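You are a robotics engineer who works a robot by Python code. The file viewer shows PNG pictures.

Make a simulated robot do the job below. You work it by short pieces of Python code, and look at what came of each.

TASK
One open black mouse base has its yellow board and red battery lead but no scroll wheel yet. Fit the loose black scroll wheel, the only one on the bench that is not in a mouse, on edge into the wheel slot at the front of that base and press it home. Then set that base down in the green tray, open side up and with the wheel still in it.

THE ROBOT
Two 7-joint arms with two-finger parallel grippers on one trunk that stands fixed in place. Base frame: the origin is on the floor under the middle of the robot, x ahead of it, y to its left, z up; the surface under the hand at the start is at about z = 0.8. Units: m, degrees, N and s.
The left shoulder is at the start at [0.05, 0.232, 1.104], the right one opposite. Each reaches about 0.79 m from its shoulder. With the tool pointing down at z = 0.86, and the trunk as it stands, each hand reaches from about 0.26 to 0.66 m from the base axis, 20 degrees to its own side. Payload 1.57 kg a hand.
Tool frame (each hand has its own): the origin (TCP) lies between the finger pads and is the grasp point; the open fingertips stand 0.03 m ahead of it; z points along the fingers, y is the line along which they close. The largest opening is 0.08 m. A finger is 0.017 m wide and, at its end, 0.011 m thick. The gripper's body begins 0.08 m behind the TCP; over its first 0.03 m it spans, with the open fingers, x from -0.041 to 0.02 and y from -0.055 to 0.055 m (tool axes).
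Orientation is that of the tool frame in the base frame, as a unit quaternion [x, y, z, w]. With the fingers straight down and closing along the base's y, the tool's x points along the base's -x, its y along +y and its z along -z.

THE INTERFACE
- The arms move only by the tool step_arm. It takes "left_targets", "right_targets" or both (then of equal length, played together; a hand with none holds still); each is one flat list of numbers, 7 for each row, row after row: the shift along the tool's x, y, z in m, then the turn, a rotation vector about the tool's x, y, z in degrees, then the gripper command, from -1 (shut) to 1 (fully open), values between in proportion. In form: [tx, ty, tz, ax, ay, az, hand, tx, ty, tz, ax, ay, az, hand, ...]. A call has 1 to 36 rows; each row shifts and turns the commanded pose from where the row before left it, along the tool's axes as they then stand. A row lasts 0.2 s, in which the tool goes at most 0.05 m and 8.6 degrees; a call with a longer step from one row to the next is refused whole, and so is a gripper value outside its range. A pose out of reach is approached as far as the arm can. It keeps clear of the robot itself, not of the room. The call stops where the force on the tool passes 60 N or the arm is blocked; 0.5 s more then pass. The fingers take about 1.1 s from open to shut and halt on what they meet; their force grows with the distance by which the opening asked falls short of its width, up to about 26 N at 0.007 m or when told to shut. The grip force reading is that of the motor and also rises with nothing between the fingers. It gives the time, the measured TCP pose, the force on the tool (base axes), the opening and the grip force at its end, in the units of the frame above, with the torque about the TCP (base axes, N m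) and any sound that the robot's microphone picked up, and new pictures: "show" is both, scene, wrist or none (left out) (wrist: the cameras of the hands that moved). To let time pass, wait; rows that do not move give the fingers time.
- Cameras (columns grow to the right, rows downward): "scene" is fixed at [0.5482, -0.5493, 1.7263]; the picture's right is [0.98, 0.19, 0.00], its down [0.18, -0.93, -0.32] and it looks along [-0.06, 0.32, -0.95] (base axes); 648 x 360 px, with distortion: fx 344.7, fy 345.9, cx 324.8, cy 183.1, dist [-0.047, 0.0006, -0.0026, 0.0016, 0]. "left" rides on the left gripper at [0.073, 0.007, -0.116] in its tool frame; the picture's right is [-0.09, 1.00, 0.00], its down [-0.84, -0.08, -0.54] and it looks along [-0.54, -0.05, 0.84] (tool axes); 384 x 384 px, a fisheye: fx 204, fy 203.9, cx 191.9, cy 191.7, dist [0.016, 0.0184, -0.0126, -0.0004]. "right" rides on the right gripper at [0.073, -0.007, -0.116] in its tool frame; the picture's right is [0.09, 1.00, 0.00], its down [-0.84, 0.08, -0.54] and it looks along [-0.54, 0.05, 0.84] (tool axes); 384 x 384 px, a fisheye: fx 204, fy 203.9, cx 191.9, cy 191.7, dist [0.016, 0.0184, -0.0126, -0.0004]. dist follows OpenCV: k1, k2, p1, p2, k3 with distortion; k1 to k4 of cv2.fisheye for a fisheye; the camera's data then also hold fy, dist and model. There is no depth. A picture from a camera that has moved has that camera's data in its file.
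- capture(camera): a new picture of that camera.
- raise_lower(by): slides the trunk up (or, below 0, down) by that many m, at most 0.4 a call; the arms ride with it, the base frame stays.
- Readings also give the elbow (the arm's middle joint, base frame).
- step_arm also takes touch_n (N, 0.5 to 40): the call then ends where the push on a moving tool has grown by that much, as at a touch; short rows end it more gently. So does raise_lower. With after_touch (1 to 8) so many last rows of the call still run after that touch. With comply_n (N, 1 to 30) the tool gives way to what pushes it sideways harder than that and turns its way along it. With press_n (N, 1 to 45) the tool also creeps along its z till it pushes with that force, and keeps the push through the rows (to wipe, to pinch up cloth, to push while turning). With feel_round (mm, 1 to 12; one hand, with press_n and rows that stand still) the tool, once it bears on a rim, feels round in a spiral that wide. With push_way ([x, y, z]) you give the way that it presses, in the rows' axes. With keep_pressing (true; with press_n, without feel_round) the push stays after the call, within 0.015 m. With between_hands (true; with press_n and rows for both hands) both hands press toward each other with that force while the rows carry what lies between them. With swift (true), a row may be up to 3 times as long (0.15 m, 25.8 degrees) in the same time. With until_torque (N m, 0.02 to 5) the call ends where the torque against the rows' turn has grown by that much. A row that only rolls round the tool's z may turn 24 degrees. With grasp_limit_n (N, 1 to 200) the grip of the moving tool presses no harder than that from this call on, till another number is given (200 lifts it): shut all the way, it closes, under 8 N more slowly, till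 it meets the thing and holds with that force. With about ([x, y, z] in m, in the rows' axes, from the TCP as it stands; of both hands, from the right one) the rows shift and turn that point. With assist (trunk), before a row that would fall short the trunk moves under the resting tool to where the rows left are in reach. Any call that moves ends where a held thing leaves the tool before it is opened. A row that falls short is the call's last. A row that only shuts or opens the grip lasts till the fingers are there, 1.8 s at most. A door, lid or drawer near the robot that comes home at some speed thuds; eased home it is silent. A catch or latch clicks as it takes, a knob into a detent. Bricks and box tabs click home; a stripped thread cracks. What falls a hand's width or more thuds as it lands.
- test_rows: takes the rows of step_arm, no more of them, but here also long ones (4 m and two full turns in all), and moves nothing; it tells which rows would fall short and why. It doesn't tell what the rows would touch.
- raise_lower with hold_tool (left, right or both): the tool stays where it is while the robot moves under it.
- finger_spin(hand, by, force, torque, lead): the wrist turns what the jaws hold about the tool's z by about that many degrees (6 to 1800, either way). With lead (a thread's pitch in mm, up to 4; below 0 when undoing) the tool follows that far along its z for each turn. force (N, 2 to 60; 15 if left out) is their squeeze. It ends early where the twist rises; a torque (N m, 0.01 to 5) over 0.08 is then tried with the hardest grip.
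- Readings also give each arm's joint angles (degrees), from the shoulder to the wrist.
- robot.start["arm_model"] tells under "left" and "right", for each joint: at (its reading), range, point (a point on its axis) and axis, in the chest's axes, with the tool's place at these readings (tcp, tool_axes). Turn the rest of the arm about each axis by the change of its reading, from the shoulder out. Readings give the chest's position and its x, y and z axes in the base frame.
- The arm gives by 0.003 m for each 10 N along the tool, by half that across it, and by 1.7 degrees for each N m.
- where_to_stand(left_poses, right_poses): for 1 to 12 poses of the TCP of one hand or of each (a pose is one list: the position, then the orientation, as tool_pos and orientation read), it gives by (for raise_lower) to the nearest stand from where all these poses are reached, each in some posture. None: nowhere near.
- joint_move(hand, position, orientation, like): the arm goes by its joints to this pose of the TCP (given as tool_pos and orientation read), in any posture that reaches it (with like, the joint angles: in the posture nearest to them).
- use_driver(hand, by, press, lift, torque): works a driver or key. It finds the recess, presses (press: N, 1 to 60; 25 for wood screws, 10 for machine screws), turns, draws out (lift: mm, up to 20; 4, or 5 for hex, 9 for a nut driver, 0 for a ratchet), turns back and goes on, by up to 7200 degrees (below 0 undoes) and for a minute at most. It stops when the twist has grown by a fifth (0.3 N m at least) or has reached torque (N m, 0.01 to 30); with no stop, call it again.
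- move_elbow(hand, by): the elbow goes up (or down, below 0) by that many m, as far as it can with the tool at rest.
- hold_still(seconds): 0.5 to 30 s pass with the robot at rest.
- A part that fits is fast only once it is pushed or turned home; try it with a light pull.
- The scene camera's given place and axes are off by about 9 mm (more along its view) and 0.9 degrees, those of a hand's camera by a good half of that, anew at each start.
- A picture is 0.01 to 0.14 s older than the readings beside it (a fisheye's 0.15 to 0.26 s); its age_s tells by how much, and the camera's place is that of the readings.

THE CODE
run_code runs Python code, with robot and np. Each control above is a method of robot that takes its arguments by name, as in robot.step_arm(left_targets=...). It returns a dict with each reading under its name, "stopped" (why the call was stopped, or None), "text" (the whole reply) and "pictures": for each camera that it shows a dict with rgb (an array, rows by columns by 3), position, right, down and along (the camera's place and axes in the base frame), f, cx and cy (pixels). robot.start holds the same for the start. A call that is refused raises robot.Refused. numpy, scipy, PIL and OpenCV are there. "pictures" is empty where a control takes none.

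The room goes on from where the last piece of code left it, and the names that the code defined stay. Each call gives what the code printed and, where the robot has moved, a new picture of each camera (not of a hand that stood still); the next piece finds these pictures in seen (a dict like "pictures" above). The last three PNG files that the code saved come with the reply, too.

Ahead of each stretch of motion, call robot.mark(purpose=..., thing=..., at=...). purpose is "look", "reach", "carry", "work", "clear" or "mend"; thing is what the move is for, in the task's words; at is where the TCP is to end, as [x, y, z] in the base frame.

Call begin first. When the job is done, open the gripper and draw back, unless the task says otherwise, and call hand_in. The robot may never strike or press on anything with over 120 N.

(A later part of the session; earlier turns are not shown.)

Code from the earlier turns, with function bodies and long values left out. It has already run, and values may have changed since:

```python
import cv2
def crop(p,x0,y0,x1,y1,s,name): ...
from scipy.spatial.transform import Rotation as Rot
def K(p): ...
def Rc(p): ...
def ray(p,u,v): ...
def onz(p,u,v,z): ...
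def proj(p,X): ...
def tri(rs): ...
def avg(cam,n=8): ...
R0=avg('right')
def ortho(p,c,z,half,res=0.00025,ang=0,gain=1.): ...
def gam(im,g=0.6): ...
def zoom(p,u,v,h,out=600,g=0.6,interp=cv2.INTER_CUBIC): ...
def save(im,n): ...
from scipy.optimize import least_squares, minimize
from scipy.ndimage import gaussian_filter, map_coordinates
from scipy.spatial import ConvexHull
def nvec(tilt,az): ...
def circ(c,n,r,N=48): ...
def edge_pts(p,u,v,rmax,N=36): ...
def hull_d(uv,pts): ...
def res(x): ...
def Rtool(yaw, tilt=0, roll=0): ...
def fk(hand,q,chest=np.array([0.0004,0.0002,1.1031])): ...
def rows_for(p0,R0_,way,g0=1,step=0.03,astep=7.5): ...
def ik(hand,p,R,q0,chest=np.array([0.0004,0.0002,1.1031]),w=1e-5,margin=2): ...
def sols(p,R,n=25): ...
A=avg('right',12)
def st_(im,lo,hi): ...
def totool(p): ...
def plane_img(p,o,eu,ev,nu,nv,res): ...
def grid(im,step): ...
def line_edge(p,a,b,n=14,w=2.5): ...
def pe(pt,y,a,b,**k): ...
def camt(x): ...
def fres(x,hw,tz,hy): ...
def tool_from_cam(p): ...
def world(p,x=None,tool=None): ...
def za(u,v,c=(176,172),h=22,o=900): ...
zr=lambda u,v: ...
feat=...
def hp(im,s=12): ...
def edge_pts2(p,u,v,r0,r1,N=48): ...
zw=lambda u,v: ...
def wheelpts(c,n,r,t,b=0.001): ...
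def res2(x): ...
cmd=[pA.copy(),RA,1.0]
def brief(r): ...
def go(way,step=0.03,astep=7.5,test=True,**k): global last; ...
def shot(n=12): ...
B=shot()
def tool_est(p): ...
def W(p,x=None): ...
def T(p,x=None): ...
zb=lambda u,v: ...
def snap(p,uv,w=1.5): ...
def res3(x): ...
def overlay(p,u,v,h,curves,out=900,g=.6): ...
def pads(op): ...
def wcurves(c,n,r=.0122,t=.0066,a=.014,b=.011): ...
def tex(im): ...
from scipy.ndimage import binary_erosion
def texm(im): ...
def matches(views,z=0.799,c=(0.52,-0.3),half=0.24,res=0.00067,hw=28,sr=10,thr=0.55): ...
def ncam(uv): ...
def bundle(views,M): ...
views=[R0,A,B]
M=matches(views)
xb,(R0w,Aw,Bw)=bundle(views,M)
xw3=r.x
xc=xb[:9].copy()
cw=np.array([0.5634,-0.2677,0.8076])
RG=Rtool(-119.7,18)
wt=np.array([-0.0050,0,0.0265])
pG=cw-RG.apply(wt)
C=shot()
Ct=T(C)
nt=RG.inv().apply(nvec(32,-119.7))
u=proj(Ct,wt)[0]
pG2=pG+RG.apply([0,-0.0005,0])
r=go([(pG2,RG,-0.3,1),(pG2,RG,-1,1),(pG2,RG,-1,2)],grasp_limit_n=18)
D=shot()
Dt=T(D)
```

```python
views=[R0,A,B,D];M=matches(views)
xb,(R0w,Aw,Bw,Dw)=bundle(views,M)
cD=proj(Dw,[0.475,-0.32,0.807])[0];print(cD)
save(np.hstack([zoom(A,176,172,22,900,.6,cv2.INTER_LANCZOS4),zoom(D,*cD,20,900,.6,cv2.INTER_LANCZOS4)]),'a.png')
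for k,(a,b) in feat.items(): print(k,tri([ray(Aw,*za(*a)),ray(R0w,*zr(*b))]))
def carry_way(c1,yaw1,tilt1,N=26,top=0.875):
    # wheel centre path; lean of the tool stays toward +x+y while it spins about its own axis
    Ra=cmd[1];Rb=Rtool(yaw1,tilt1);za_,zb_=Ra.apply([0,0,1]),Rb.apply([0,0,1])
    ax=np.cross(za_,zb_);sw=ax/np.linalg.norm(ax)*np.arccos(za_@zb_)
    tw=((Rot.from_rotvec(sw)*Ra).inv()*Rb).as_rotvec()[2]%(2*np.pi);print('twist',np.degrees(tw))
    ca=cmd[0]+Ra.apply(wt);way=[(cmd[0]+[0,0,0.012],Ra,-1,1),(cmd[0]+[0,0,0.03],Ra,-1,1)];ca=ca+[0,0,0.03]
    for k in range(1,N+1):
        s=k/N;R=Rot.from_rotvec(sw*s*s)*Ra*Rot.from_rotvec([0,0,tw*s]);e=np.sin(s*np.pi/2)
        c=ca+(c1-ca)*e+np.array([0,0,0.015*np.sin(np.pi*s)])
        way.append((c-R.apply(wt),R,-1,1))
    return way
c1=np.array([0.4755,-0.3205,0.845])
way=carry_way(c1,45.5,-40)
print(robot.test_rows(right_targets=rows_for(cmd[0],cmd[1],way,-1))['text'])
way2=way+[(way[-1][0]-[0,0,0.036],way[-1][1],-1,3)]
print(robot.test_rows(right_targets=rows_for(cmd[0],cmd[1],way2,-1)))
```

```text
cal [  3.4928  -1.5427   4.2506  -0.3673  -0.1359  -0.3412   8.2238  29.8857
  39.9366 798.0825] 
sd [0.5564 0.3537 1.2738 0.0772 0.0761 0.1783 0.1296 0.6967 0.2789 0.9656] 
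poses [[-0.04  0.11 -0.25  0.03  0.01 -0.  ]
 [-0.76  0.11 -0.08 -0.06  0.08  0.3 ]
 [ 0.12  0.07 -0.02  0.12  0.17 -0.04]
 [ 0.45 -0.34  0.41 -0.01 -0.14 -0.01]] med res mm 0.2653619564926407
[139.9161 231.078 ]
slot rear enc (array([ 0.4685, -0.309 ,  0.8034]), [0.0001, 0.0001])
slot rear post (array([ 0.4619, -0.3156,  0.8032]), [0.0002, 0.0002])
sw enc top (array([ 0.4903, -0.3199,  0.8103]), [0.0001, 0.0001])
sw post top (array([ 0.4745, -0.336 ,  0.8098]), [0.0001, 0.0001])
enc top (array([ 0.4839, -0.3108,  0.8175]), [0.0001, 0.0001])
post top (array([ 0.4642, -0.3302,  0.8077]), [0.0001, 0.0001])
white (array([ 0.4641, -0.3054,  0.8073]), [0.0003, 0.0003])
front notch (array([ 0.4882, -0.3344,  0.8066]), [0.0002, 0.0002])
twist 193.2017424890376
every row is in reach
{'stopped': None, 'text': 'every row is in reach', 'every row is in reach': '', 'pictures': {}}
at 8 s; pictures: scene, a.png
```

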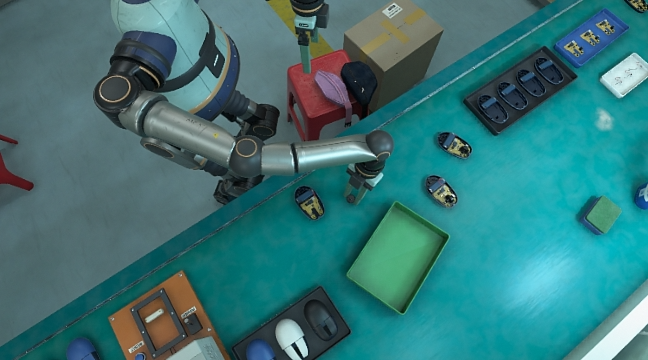

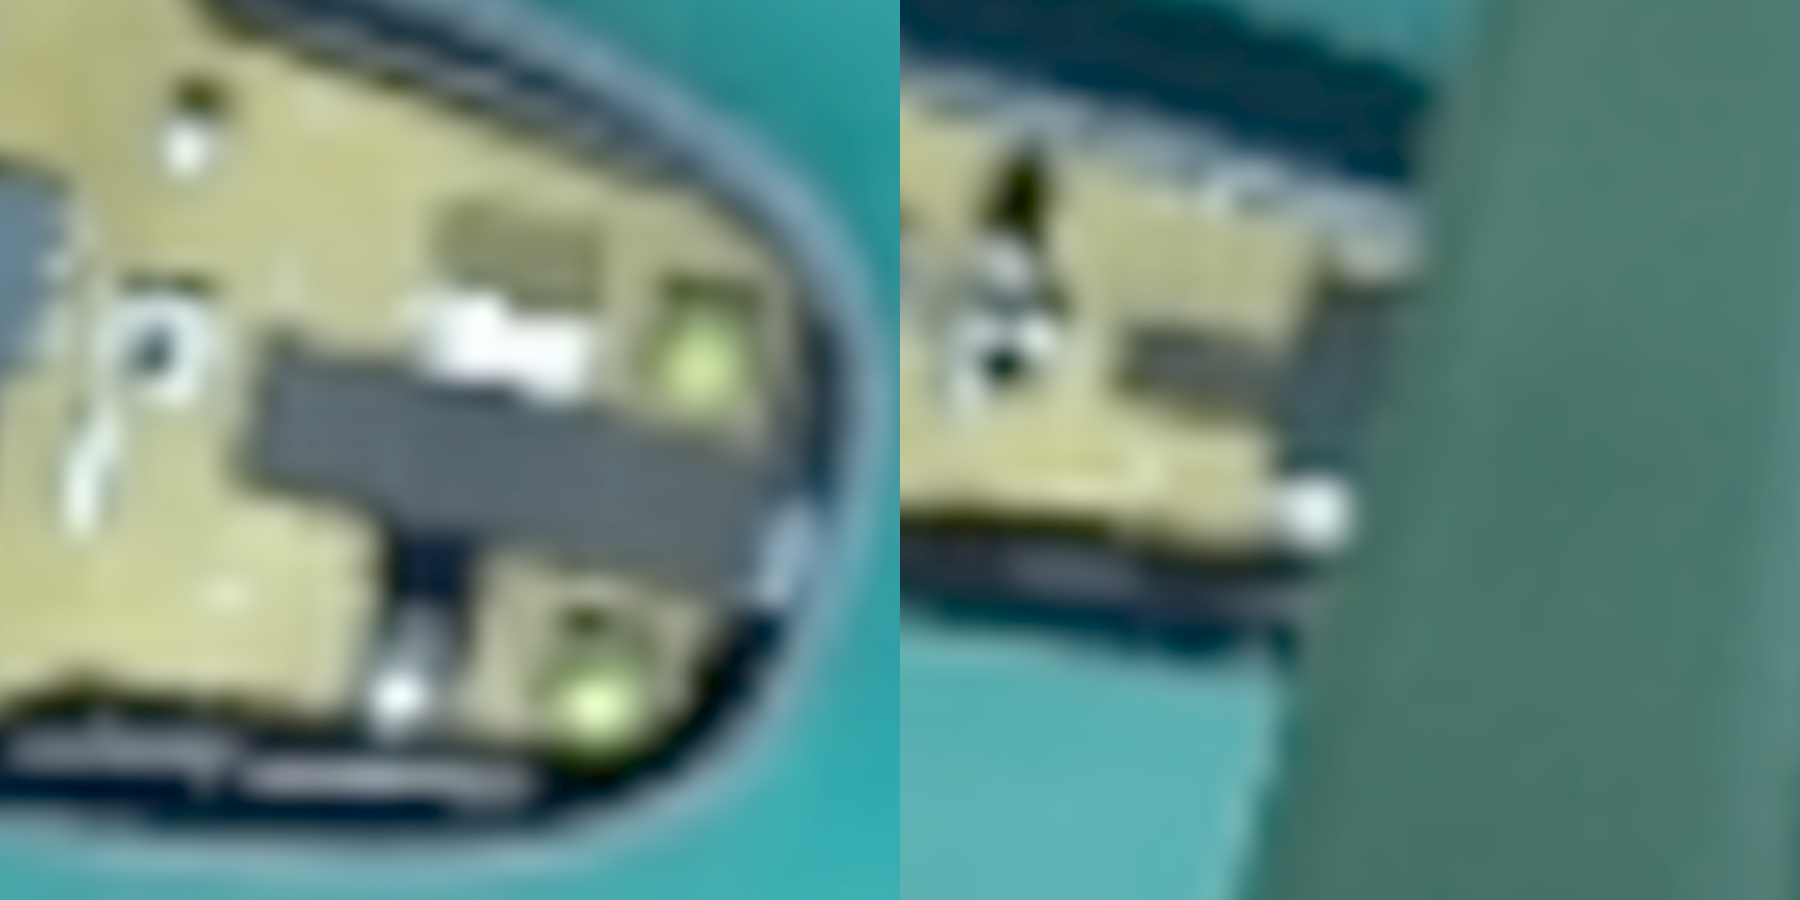

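```python
xc=xb[:9].copy()
lat=np.array([np.cos(np.radians(45.5)),np.sin(np.radians(45.5)),0])
c1=np.array([0.474,-0.3207,0.843])+0.037*lat
way=carry_way(c1,45.5,-40)
robot.mark(purpose="carry",thing="loose black scroll wheel",at=(np.array([0.474,-0.3207,0.813])-Rtool(45.5,-40).apply(wt)).tolist())
r=go(way)
F=shot();Ft=T(F);Fw=W(F)
save(np.hstack([overlay(Ft,*u,32,[]),overlay(Ft,*u,32,pads(r['right_opening'])+wcurves(wt,nt))]),'a.png')
cF=proj(Fw,[0.474,-0.3207,0.807])[0];print(cF)
save(zoom(F,*cF,35,1050,.6,cv2.INTER_LANCZOS4),'b.png')
```

```text
twist 193.2017424890376
stopped: None | pos [ 0.5104 -0.2843  0.8676] d_cmd(mm) [1.2118 0.5922 1.0859] rot err [-0.01  0.32 -0.1 ]
clock: 14.0
right_contact_force: [0.8, -0.1, 0.5]
right_wrist_torque: [0.01, -0.01, 0.03]
right_opening: 0.024
right_finger_force: 16.6
right_joint angles: [89.2, 12.6, -112.8, 37.5, -87.3, 112.8, 156.0]
right_elbow: [0.3419, -0.2789, 1.0906]
right joints allow a turn about the tool's z of: [10.0, -320.0]
chest position: [0.0003, 0.0002, 1.103]
cam-derived d_cmd [ 0.5546 -0.0748 -0.8504] [ 0.02  0.24 -0.01]
[191.5218 152.2653]
at 14 s; pictures: scene, right, a.png, b.png
```

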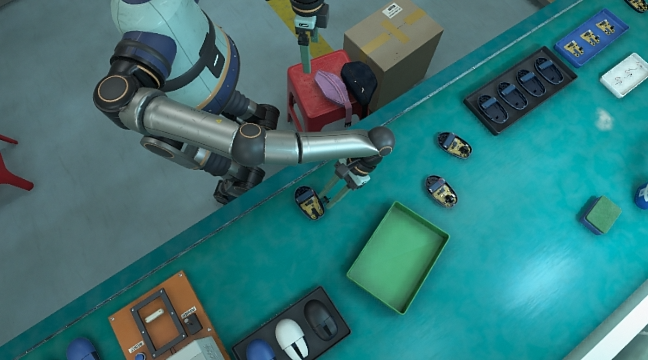

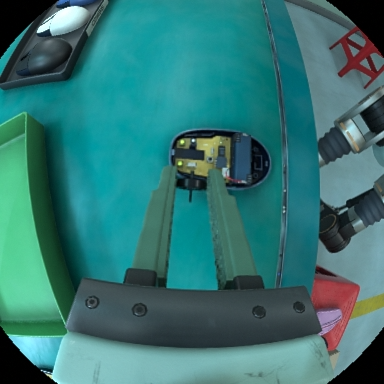

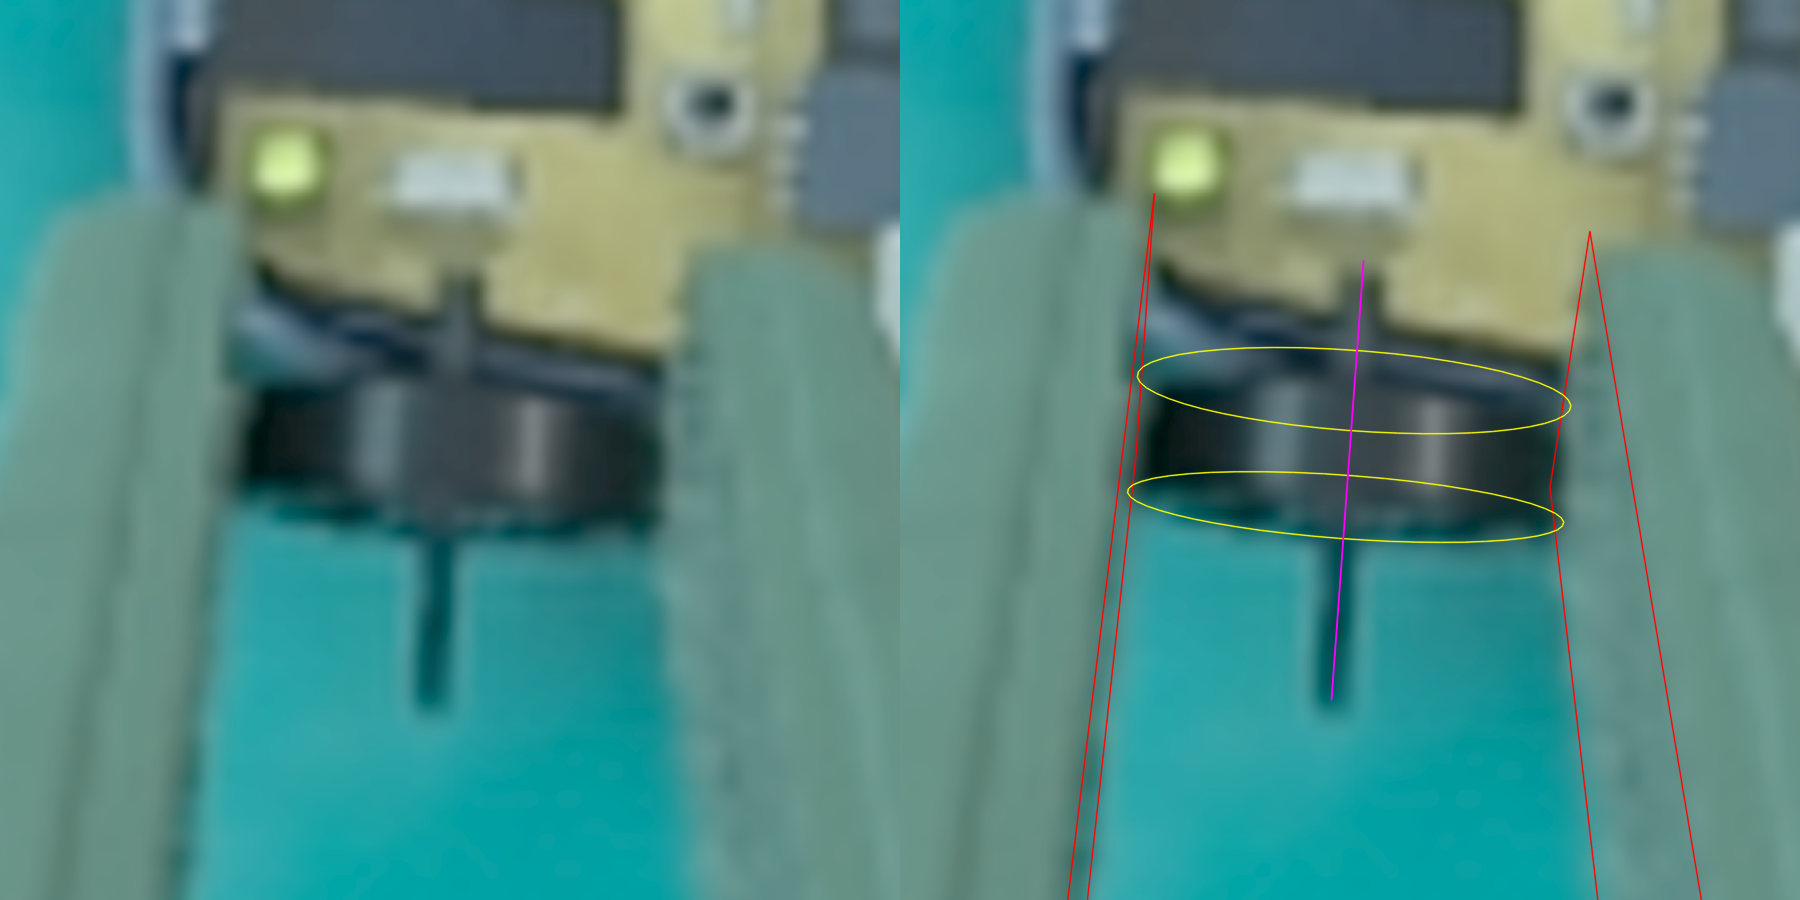

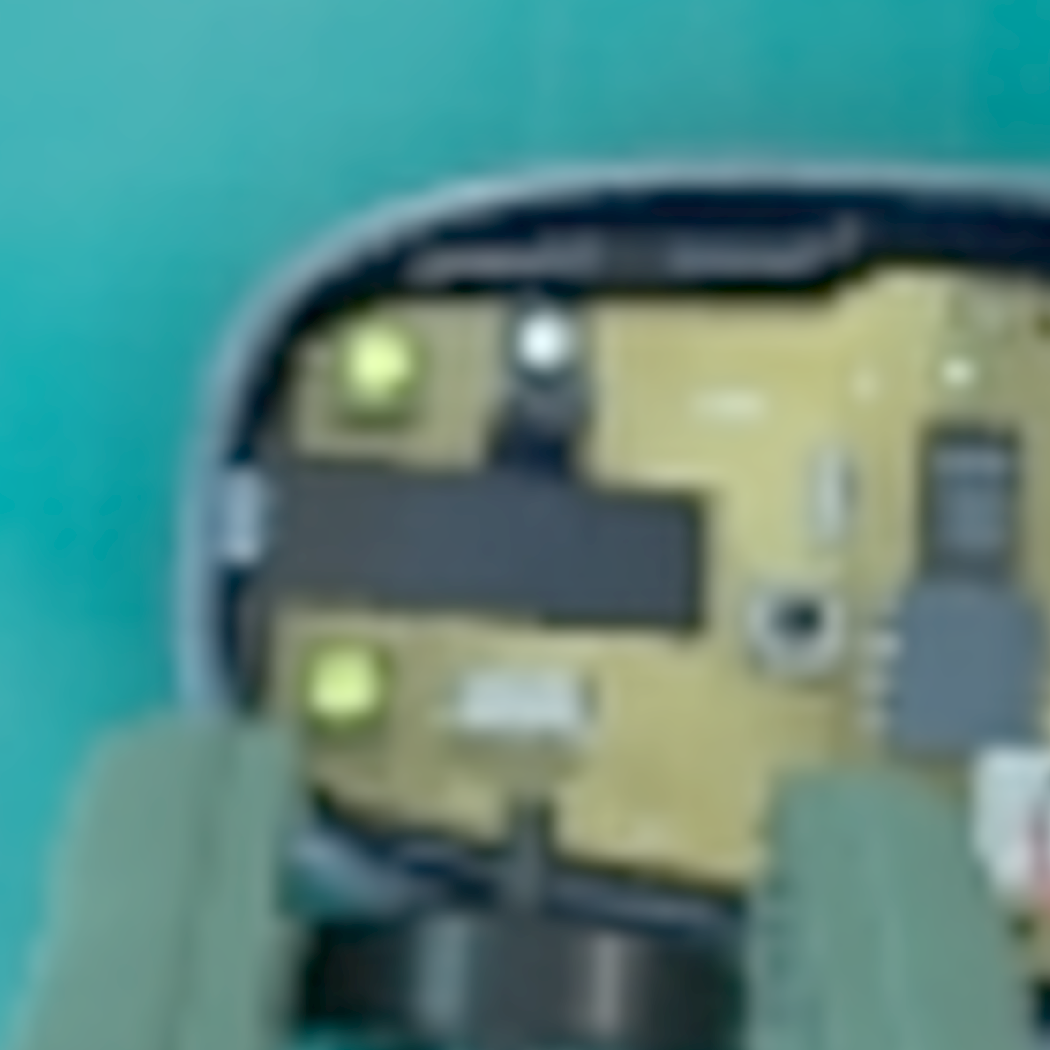

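```python
views=[R0,A,B,D,F];M=matches(views)
xb,(R0w,Aw,Bw,Dw,Fw)=bundle(views,M)
zf=lambda u,v: za(u,v,cF,35,1050)
fF={'slot rear enc':(698,636),'slot rear post':(708,492),'sw enc top':(345,685),'sw post top':(378,362),'enc top':(521,703),'post top':(542,342),'white':(797,620),'front notch':(243,513)}
fD={'post top':(1318,513),'white':(1003,360),'slot rear enc':(1125,320),'slot rear post':(1108,405)}
X3={}
for k,(a,b) in feat.items():
    rs=[ray(Aw,*za(*a)),ray(R0w,*zr(*b)),ray(Fw,*zf(*fF[k]))]
    if k in fD: rs.append(ray(Dw,*za(fD[k][0]-900,fD[k][1],cD,20)))
    X3[k],e=tri(rs);print(k,X3[k],e)
print('tool F',Fw['tool'][0],cmd[0],'cam',Fw['position'])
save(np.hstack([grid(gam(ortho(p,(0.474,-0.3207),0.8035,0.027,0.00006,ang=-44.5),.6),83) for p in (Fw,Aw)]),'a.png')
save(st_(zoom(F,*zf(530,520),16,1000,1,cv2.INTER_LANCZOS4),0,200),'b.png')
```

```text
cal [  3.6287  -1.4908   4.7441  -0.3361  -0.1752  -0.3436   8.2341  30.2608
  39.9616 797.7066] 
sd [0.5075 0.2697 1.181  0.0634 0.0615 0.1485 0.1273 0.6547 0.2551 0.8554] 
poses [[ 0.    0.35 -0.43  0.04  0.01 -0.03]
 [-0.75  0.14 -0.14 -0.06  0.04  0.27]
 [ 0.13  0.08 -0.08  0.12  0.12 -0.07]
 [ 0.52 -0.32  0.36  0.01 -0.16 -0.04]
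 [-0.07 -0.27  0.3   0.05 -0.03  0.13]] med res mm 0.2528451533277687
slot rear enc [ 0.4686 -0.3088  0.8034] [0.0002, 0.0004, 0.0004, 0.0005]
slot rear post [ 0.4617 -0.3156  0.8036] [0.0006, 0.0004, 0.0003, 0.0004]
sw enc top [ 0.4905 -0.3198  0.8098] [0.0002, 0.0001, 0.0002]
sw post top [ 0.4746 -0.3359  0.8093] [0.0001, 0.0001, 0.0002]
enc top [ 0.4841 -0.3106  0.8169] [0.0002, 0.0001, 0.0002]
post top [ 0.4644 -0.3304  0.805 ] [0.0011, 0.0011, 0.0007, 0.0015]
white [ 0.4641 -0.3051  0.8072] [0.0002, 0.0005, 0.0003, 0.0002]
front notch [ 0.488  -0.3341  0.8064] [0.0002, 0.0004, 0.0004]
tool F [ 0.5097 -0.285   0.8669] [ 0.5092 -0.2849  0.8665] cam [ 0.5251 -0.2819  1.0013]
at 14 s; pictures: a.png, b.png
```

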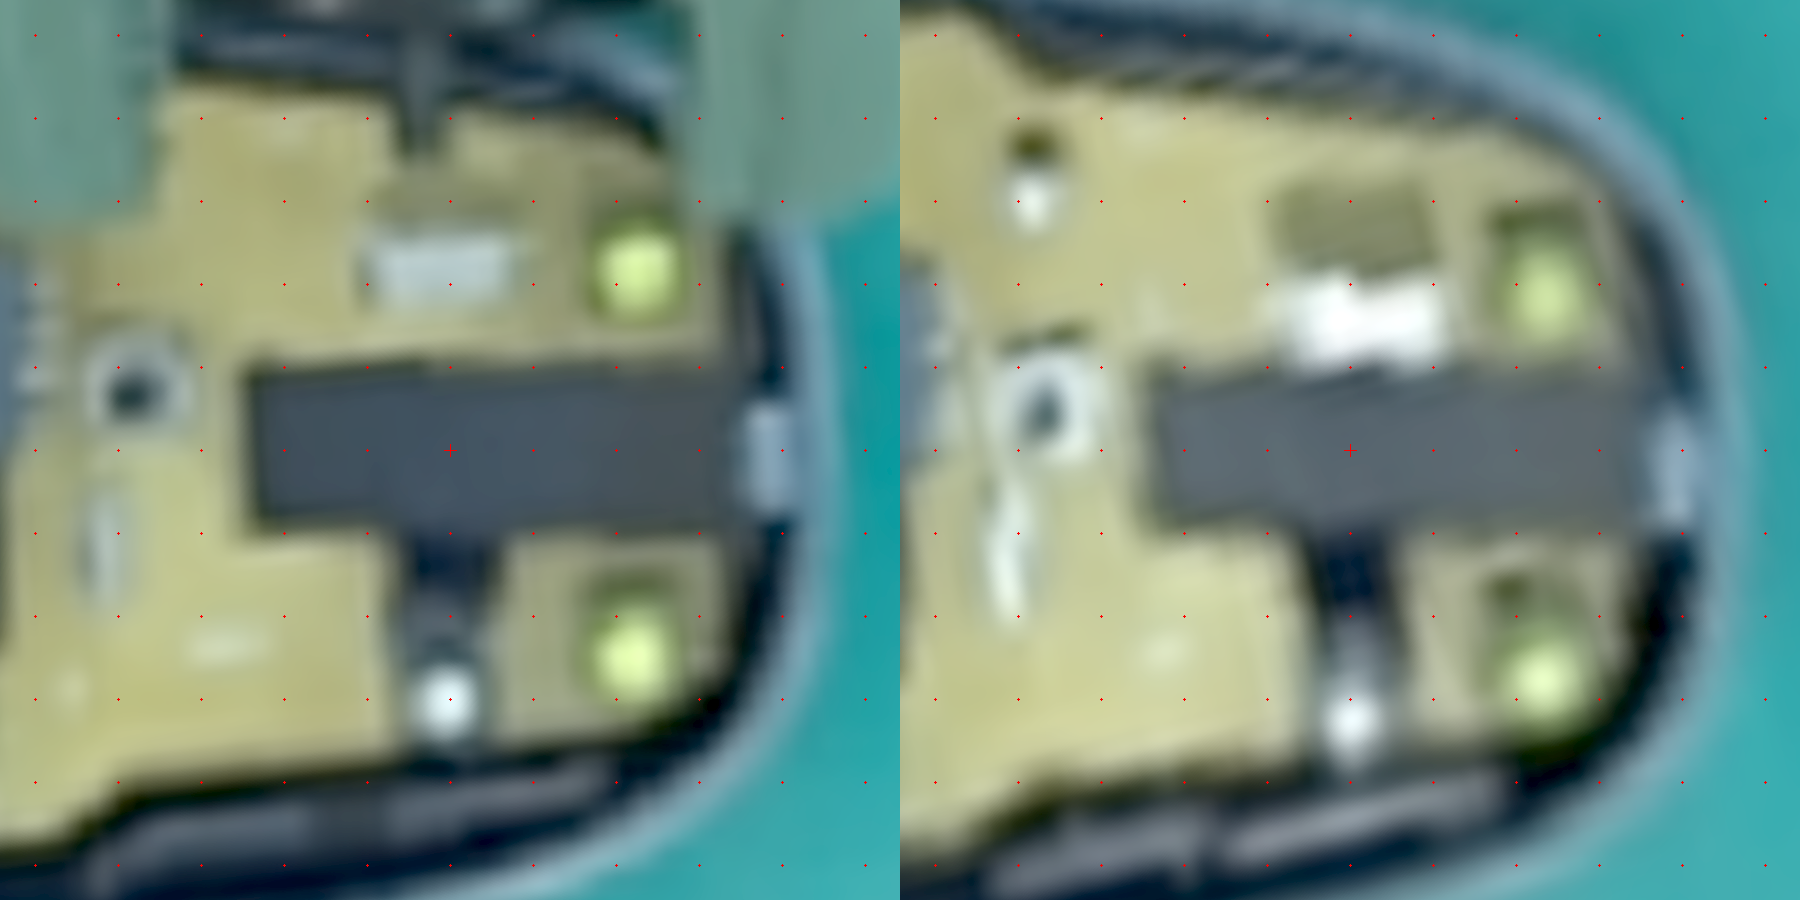

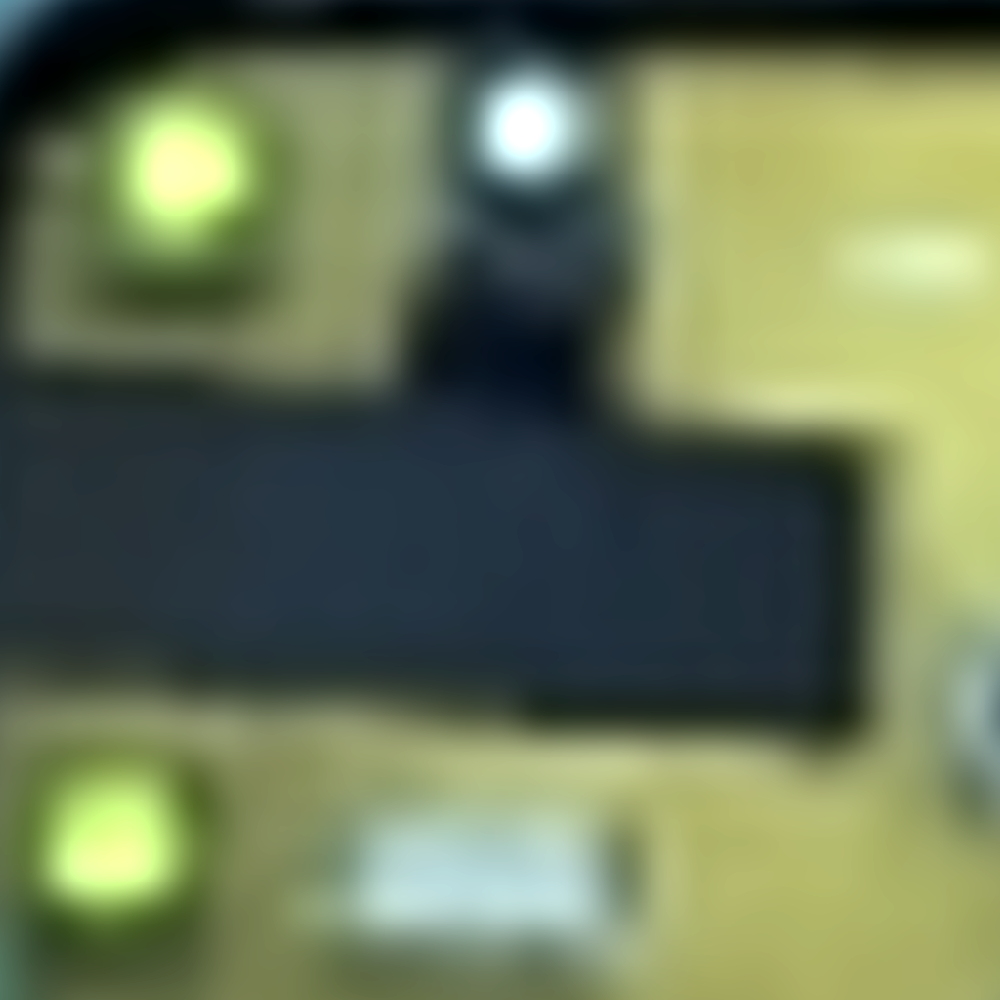

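```python
xc=xb[:9].copy();Ct,Dt,Ft=T(C),T(D),T(F)
def snap2(p,uv,w=1.5,th=5):
    g=p['rgb'].astype(float)@[.299,.587,.114];h=ConvexHull(uv);V=uv[h.vertices];out=[]
    per=np.r_[0,np.cumsum(np.linalg.norm(np.roll(V,-1,0)-V,axis=1))]
    for s in np.arange(0,per[-1],1.):
        i=np.searchsorted(per,s,'right')-1;a,b=V[i],V[(i+1)%len(V)];d=(b-a)/np.linalg.norm(b-a);c=a+d*(s-per[i]);n=np.array([d[1],-d[0]])
        r=np.linspace(-w,w,61);v=map_coordinates(g,[c[1]+r*n[1],c[0]+r*n[0]],order=3);gr=np.gradient(v,r);j=np.argmax(gr)
        if 0<j<60 and gr[j]>th: out.append(c+r[j]*n)
    return np.array(out)
def ntool(phi,psi): 
    a,b=np.radians([phi,psi]);return np.array([-np.cos(a)*np.cos(b),np.sin(b),-np.sin(a)*np.cos(b)])
for nm,p,w0,tip in(('C',Ct,wt+[0,-.0006,0],(417,697)),('D',Dt,wt+nt*.0007,(428,714))):
    Ep=snap2(p,proj(p,wheelpts(w0,nt,.0123,.006,.0003)))
    for b in(.0002,.001):
        f=lambda x: np.r_[hull_d(proj(p,wheelpts(x[:3]/1000,ntool(x[3],x[4]),.01225,x[5]/1000,b)),Ep),proj(p,x[:3]/1000+ntool(x[3],x[4])*x[6]/1000)[0]-za(*tip,u,32),(x[2]-26.8)*.5]
        r=least_squares(f,np.r_[w0*1000,40,0,6,14.3],loss='soft_l1',f_scale=.2);print(nm,b,r.x,r.cost,len(Ep))
```

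```text
C 0.0002 [-4.8793 -0.5583 26.756  42.0765 -0.3774  4.5584 13.8961] 1.078034409138171 53
C 0.001 [-4.8381 -0.5609 26.6806 38.2187 -0.278   6.1104 13.8113] 1.1339081106785667 53
D 0.0002 [-7.1524  0.2759 29.0832 40.5602 -0.1585  5.1001 14.2686] 1.5244707145220777 53
D 0.001 [-6.6325  0.1947 28.2346 37.8011 -0.0207  6.2265 14.1552] 1.5441292876910675 53
at 14 s; pictures: none, as the robot has not moved
```

```python
wt=np.array([-0.0056,0.0001,0.0269]);RI=Rtool(45.5,-40);lon=np.array([np.cos(np.radians(-44.5)),np.sin(np.radians(-44.5)),0])
seat=np.array([0.474,-0.3207,0.]);off=np.array([0.0005,-0.0001,0.0004])
def tcp(z,a=0,b=0,R=None): return seat+[0,0,z]+a*lat+b*lon-(R or RI).apply(wt)-off
def tcp(z,a=0,b=0,R=None): return seat+[0,0,z]+a*lat+b*lon-(RI if R is None else R).apply(wt)-off
r=go([(tcp(0.841,0.02),RI,-1,1),(tcp(0.836,0.006),RI,-1,1),(tcp(0.829,0.001),RI,-1,1),(tcp(0.824),RI,-1,1)])
def slotcurves():
    P=lambda b,a,z: seat+a*lat+b*lon+[0,0,z]
    return [(np.array([P(.017,.005,.8035),P(-.0122,.005,.8035),P(-.0122,-.005,.8035),P(.017,-.005,.8035)]),(255,0,0)),(np.array([P(.0042,.0122,.817),P(-.0042,.0122,.817),P(-.0042,.0164,.817),P(.0042,.0164,.817)]),(0,0,255))]+[(circ(X3[k],np.array([0,0,1.]),.002),(255,0,0)) for k in('sw enc top','sw post top')]
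def look():
    G=shot();Gw=W(G);t,R=Gw['tool'];c=t+R.apply(wt);print('wheel lon,lat,z',(c-seat)@lon,(c-seat)@lat,c[2])
    save(np.hstack([overlay(Gw,*u,32,[]),overlay(Gw,*u,32,slotcurves()+wcurves(c,R.apply(nt),t=.0058))]),'a.png');return G
G=look()
```

```text
stopped: None | pos [ 0.4812 -0.3103  0.8491] d_cmd(mm) [-1.4839  1.097   1.2938] rot err [0.21 0.3  0.08]
clock: 15.2
right_contact_force: [0.1, 0.2, -0.4]
right_wrist_torque: [0.0, 0.0, 0.0]
right_opening: 0.024
right_finger_force: 16.6
right_joint angles: [91.1, 21.6, -117.2, 52.9, -83.9, 108.0, 162.4]
right_elbow: [0.3295, -0.3203, 1.1037]
right joints allow a turn about the tool's z of: [10.0, -330.0]
chest position: [-0.0002, 0.0002, 1.1062]
cam-derived d_cmd [ 1.0546  0.3607 -0.5907] [0.09 0.12 0.04]
wheel lon,lat,z -0.0009308888584723208 -4.429461924040312e-05 0.823840817896683
at 15 s; pictures: scene, right, a.png
```

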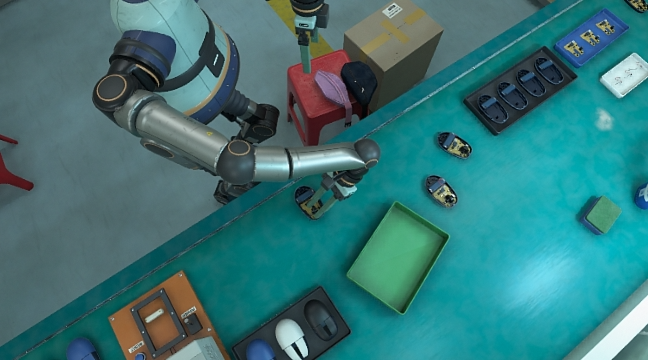

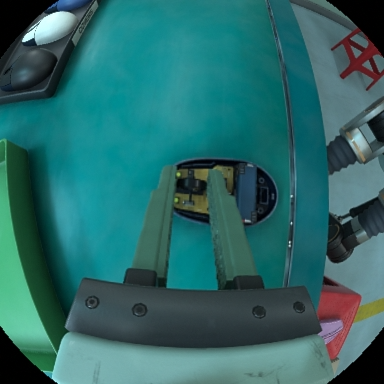

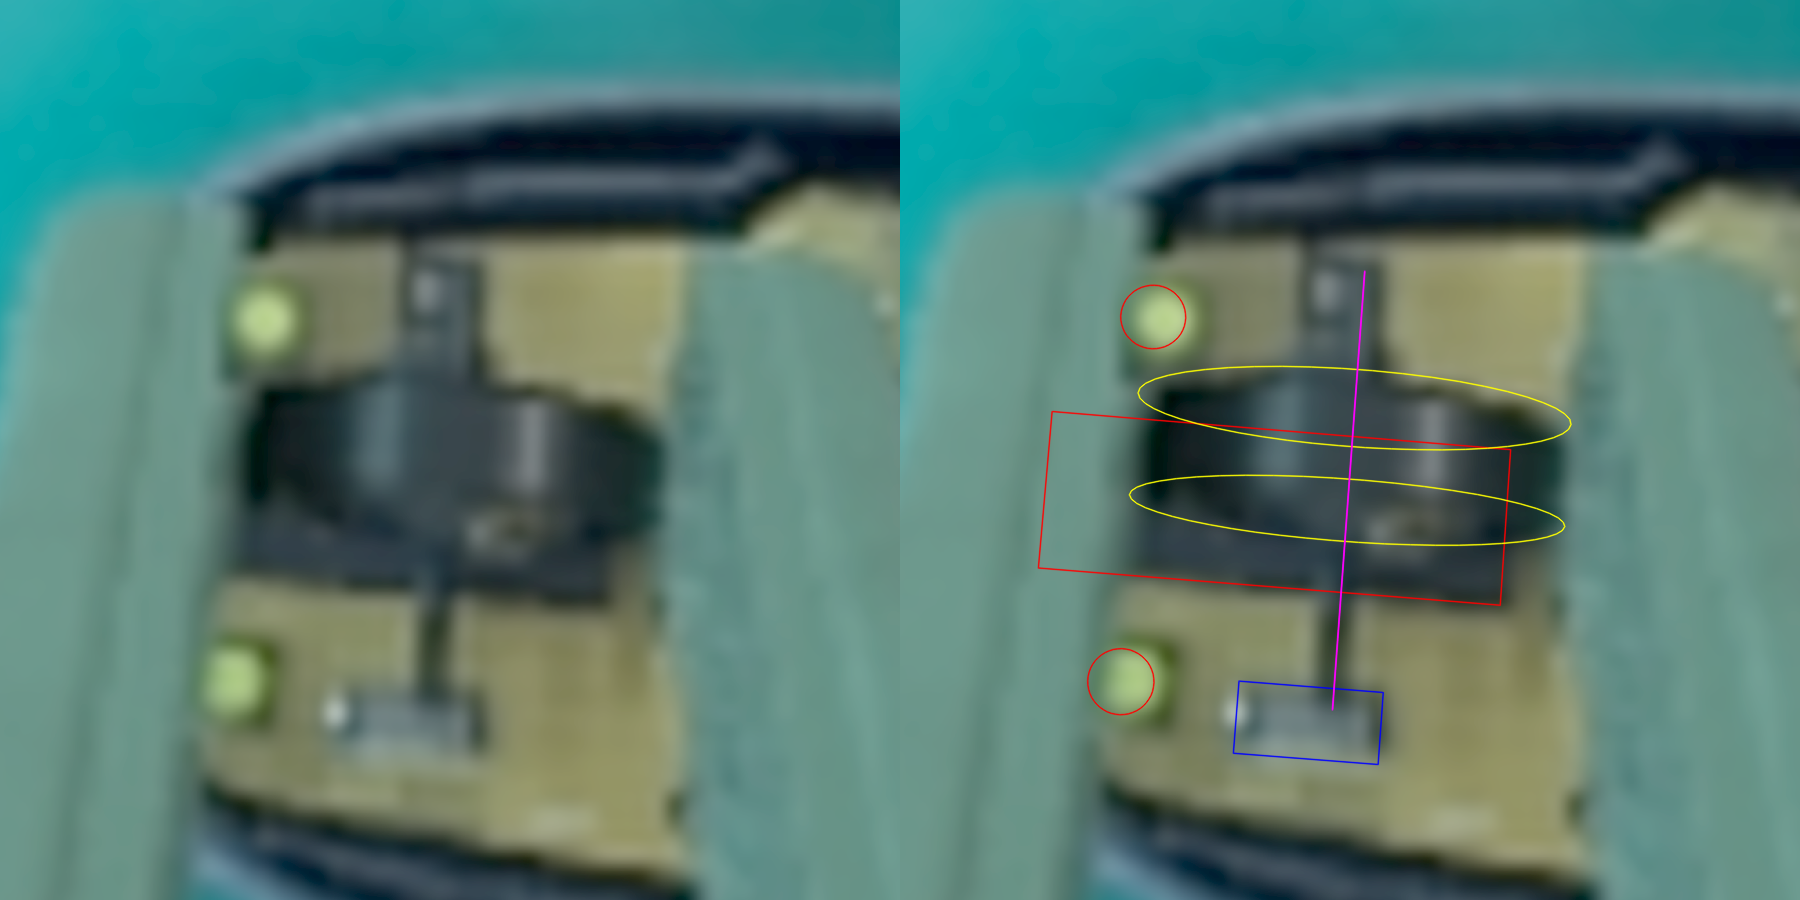

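```python
def relpos(G):
    Gw=W(G);d=[]
    for k in('sw enc top','sw post top'):
        q=proj(Gw,X3[k])[0]
        for it in range(3):
            z=zoom(G,*q,3.5,70,1).astype(float);s=z[...,1];s=np.clip(s-(s.max()*.6+np.median(s)*.4),0,None);yy,xx=np.mgrid[:70,:70]
            q=q+(np.array([(s*xx).sum(),(s*yy).sum()])/s.sum()+.5)/10-3.5
        d.append(onz(Gw,*q,X3[k][2])-X3[k])
    t,R=Gw['tool'];c=t+R.apply(wt)-np.mean(d,0);print('switch offsets mm',np.array(d)[:,:2]*1000,'-> wheel lon,lat mm',(c-seat)@lon*1000,(c-seat)@lat*1000,'z',c[2]);return (c-seat)@lon,(c-seat)@lat
relpos(F);b0,a0=relpos(G)
b0=float(np.clip(b0,-.001,.001));a0=float(np.clip(a0,-.001,.001))
robot.mark(purpose="work",thing="scroll wheel into the wheel slot",at=tcp(0.812).tolist())
r=go([(tcp(0.821,-a0,-b0),RI,-1,1),(tcp(0.811,-a0,-b0),RI,-1,10)],touch_n=2.5)
H=look();relpos(H)
```

```text
switch offsets mm [[0.3418 0.5322]
 [0.056  0.5295]] -> wheel lon,lat mm 0.3628439221178528 37.166568856304096 z 0.842415629082986
switch offsets mm [[-0.7454  0.4447]
 [-0.5226  0.6233]] -> wheel lon,lat mm -0.10438628348101904 0.01921538541961776 z 0.823840817896683
stopped: stopped in row 7 (right hand): the force on the tool changed by as much as was asked; the commanded pose now lies on the row's line, as far along as the tool got | pos [ 0.4832 -0.3114  0.841 ] d_cmd(mm) [0.4551 0.0839 6.1938] rot err [0.21 0.3  0.08]
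clock: 17.1
right_contact_force: [0.1, -0.1, 0.5]
right_wrist_torque: [-0.02, 0.02, 0.0]
right_opening: 0.024
right_finger_force: 16.4
right_joint angles: [90.3, 21.4, -117.3, 52.2, -84.2, 107.3, 162.1]
right_elbow: [0.3284, -0.3215, 1.0993]
right joints allow a turn about the tool's z of: [10.0, -330.0]
chest position: [-0.0002, 0.0002, 1.1062]
stopped in row 7 (right hand): the force on the tool changed by as much as was asked; the commanded pose now lies on the row's line, as far along as the tool got
cam-derived d_cmd [ 0.1868 -1.4097  5.4212] [0.11 0.16 0.07]
wheel lon,lat,z 7.41163324056565e-05 -0.0004774016872752152 0.8144794425735427
switch offsets mm [[0.2923 1.3371]
 [0.2276 1.0502]] -> wheel lon,lat mm 0.7253333513055712 -1.5109467598668231 z 0.8144794425735427
at 17 s; pictures: scene, right, a.png
```

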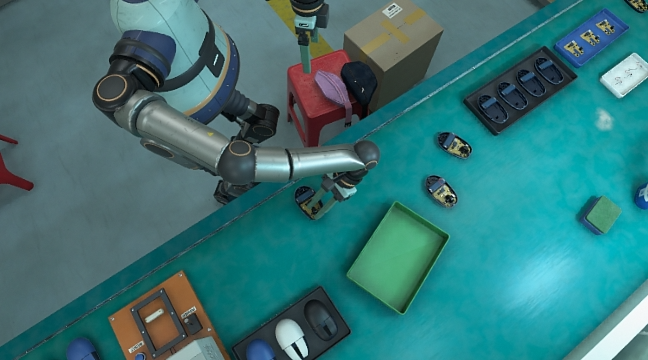

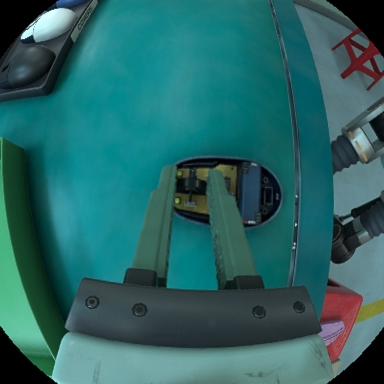

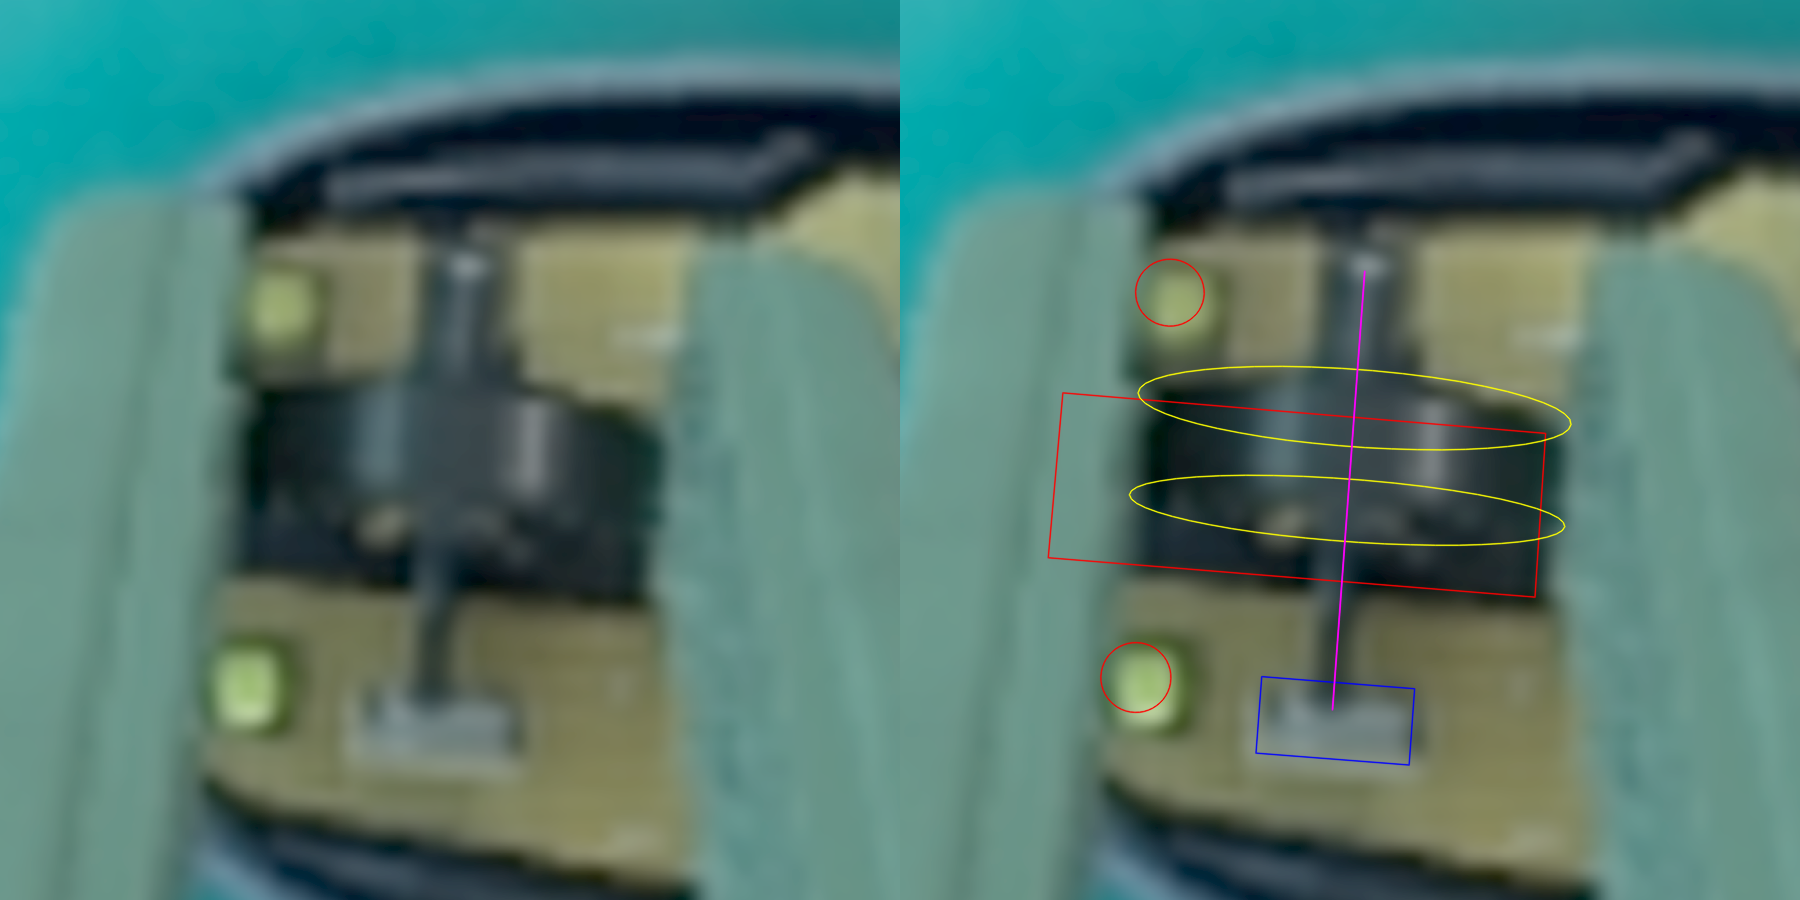

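```python
cmd[0]=tcp(0.8165,-a0,-b0);H['cmd']=(cmd[0].copy(),RI)
views=[R0,A,B,D,F,G,H];M=matches(views)
xb,ws=bundle(views,M);R0w,Aw,Bw,Dw,Fw,Gw,Hw=ws
def sw(G,Gw):
    d=[]
    for k in('sw enc top','sw post top'):
        q=proj(Gw,X3[k])[0]
        for it in range(3):
            z=zoom(G,*q,3.5,70,1).astype(float);s=z[...,1];s=np.clip(s-(s.max()*.6+np.median(s)*.4),0,None);yy,xx=np.mgrid[:70,:70]
            q=q+(np.array([(s*xx).sum(),(s*yy).sum()])/s.sum()+.5)/10-3.5
        e=onz(Gw,*q,X3[k][2])-X3[k];d.append([e@lon*1000,e@lat*1000])
    return np.round(d,2).tolist()
for nm,p,w in(('F',F,Fw),('G',G,Gw),('H',H,Hw)):
    t,R=w['tool'];c=t+R.apply(wt);print(nm,'wheel',round((c-seat)@lon*1000,2),round((c-seat)@lat*1000,2),round(c[2],4),'switch shift',sw(p,w),'t-cmd',(t-p['cmd'][0])*1000)
save(np.hstack([grid(gam(ortho(p,seat-0.025*lon,0.8035,0.06,0.0002,ang=45.5),.6),25) for p in (Fw,Gw,Hw)]),'a.png')
SH=avg('scene',8);LH=avg('left',8)
save(np.hstack([zoom(SH,312,204,22,900),zoom(LH,66,152,24,900)]),'b.png')
```

```text
cal [  3.7195  -1.3057   4.6345  -0.3331  -0.1591  -0.2247   8.2457  30.292
  40.0026 797.4732] 
sd [0.4837 0.2153 1.098  0.0563 0.0536 0.1256 0.1258 0.6155 0.2446 0.8063] 
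poses [[-0.03  0.54 -0.67  0.08  0.02 -0.  ]
 [-1.04  0.12 -0.4  -0.06  0.03  0.32]
 [-0.06  0.03 -0.27  0.12  0.11 -0.05]
 [ 0.36 -0.36  0.18  0.04 -0.15 -0.02]
 [-0.22 -0.2  -0.14  0.1   0.01  0.13]
 [ 0.3   0.08  0.96 -0.   -0.03 -0.04]
 [ 0.21 -0.12  1.5  -0.04 -0.08 -0.01]] med res mm 0.1825753597698432
F wheel 0.11 37.42 0.8423 switch shift [[-0.13, 0.37], [-0.32, 0.17]] t-cmd [ 0.3694 -0.0229 -0.0579]
G wheel -0.77 0.23 0.8248 switch shift [[-0.62, -0.08], [-0.64, 0.06]] t-cmd [0.1524 0.5631 1.1894]
H wheel 0.34 -0.4 0.8178 switch shift [[-0.39, 0.93], [-0.27, 0.19]] t-cmd [ 0.4273 -0.5587  1.7043]
at 17 s; pictures: a.png, b.png
```

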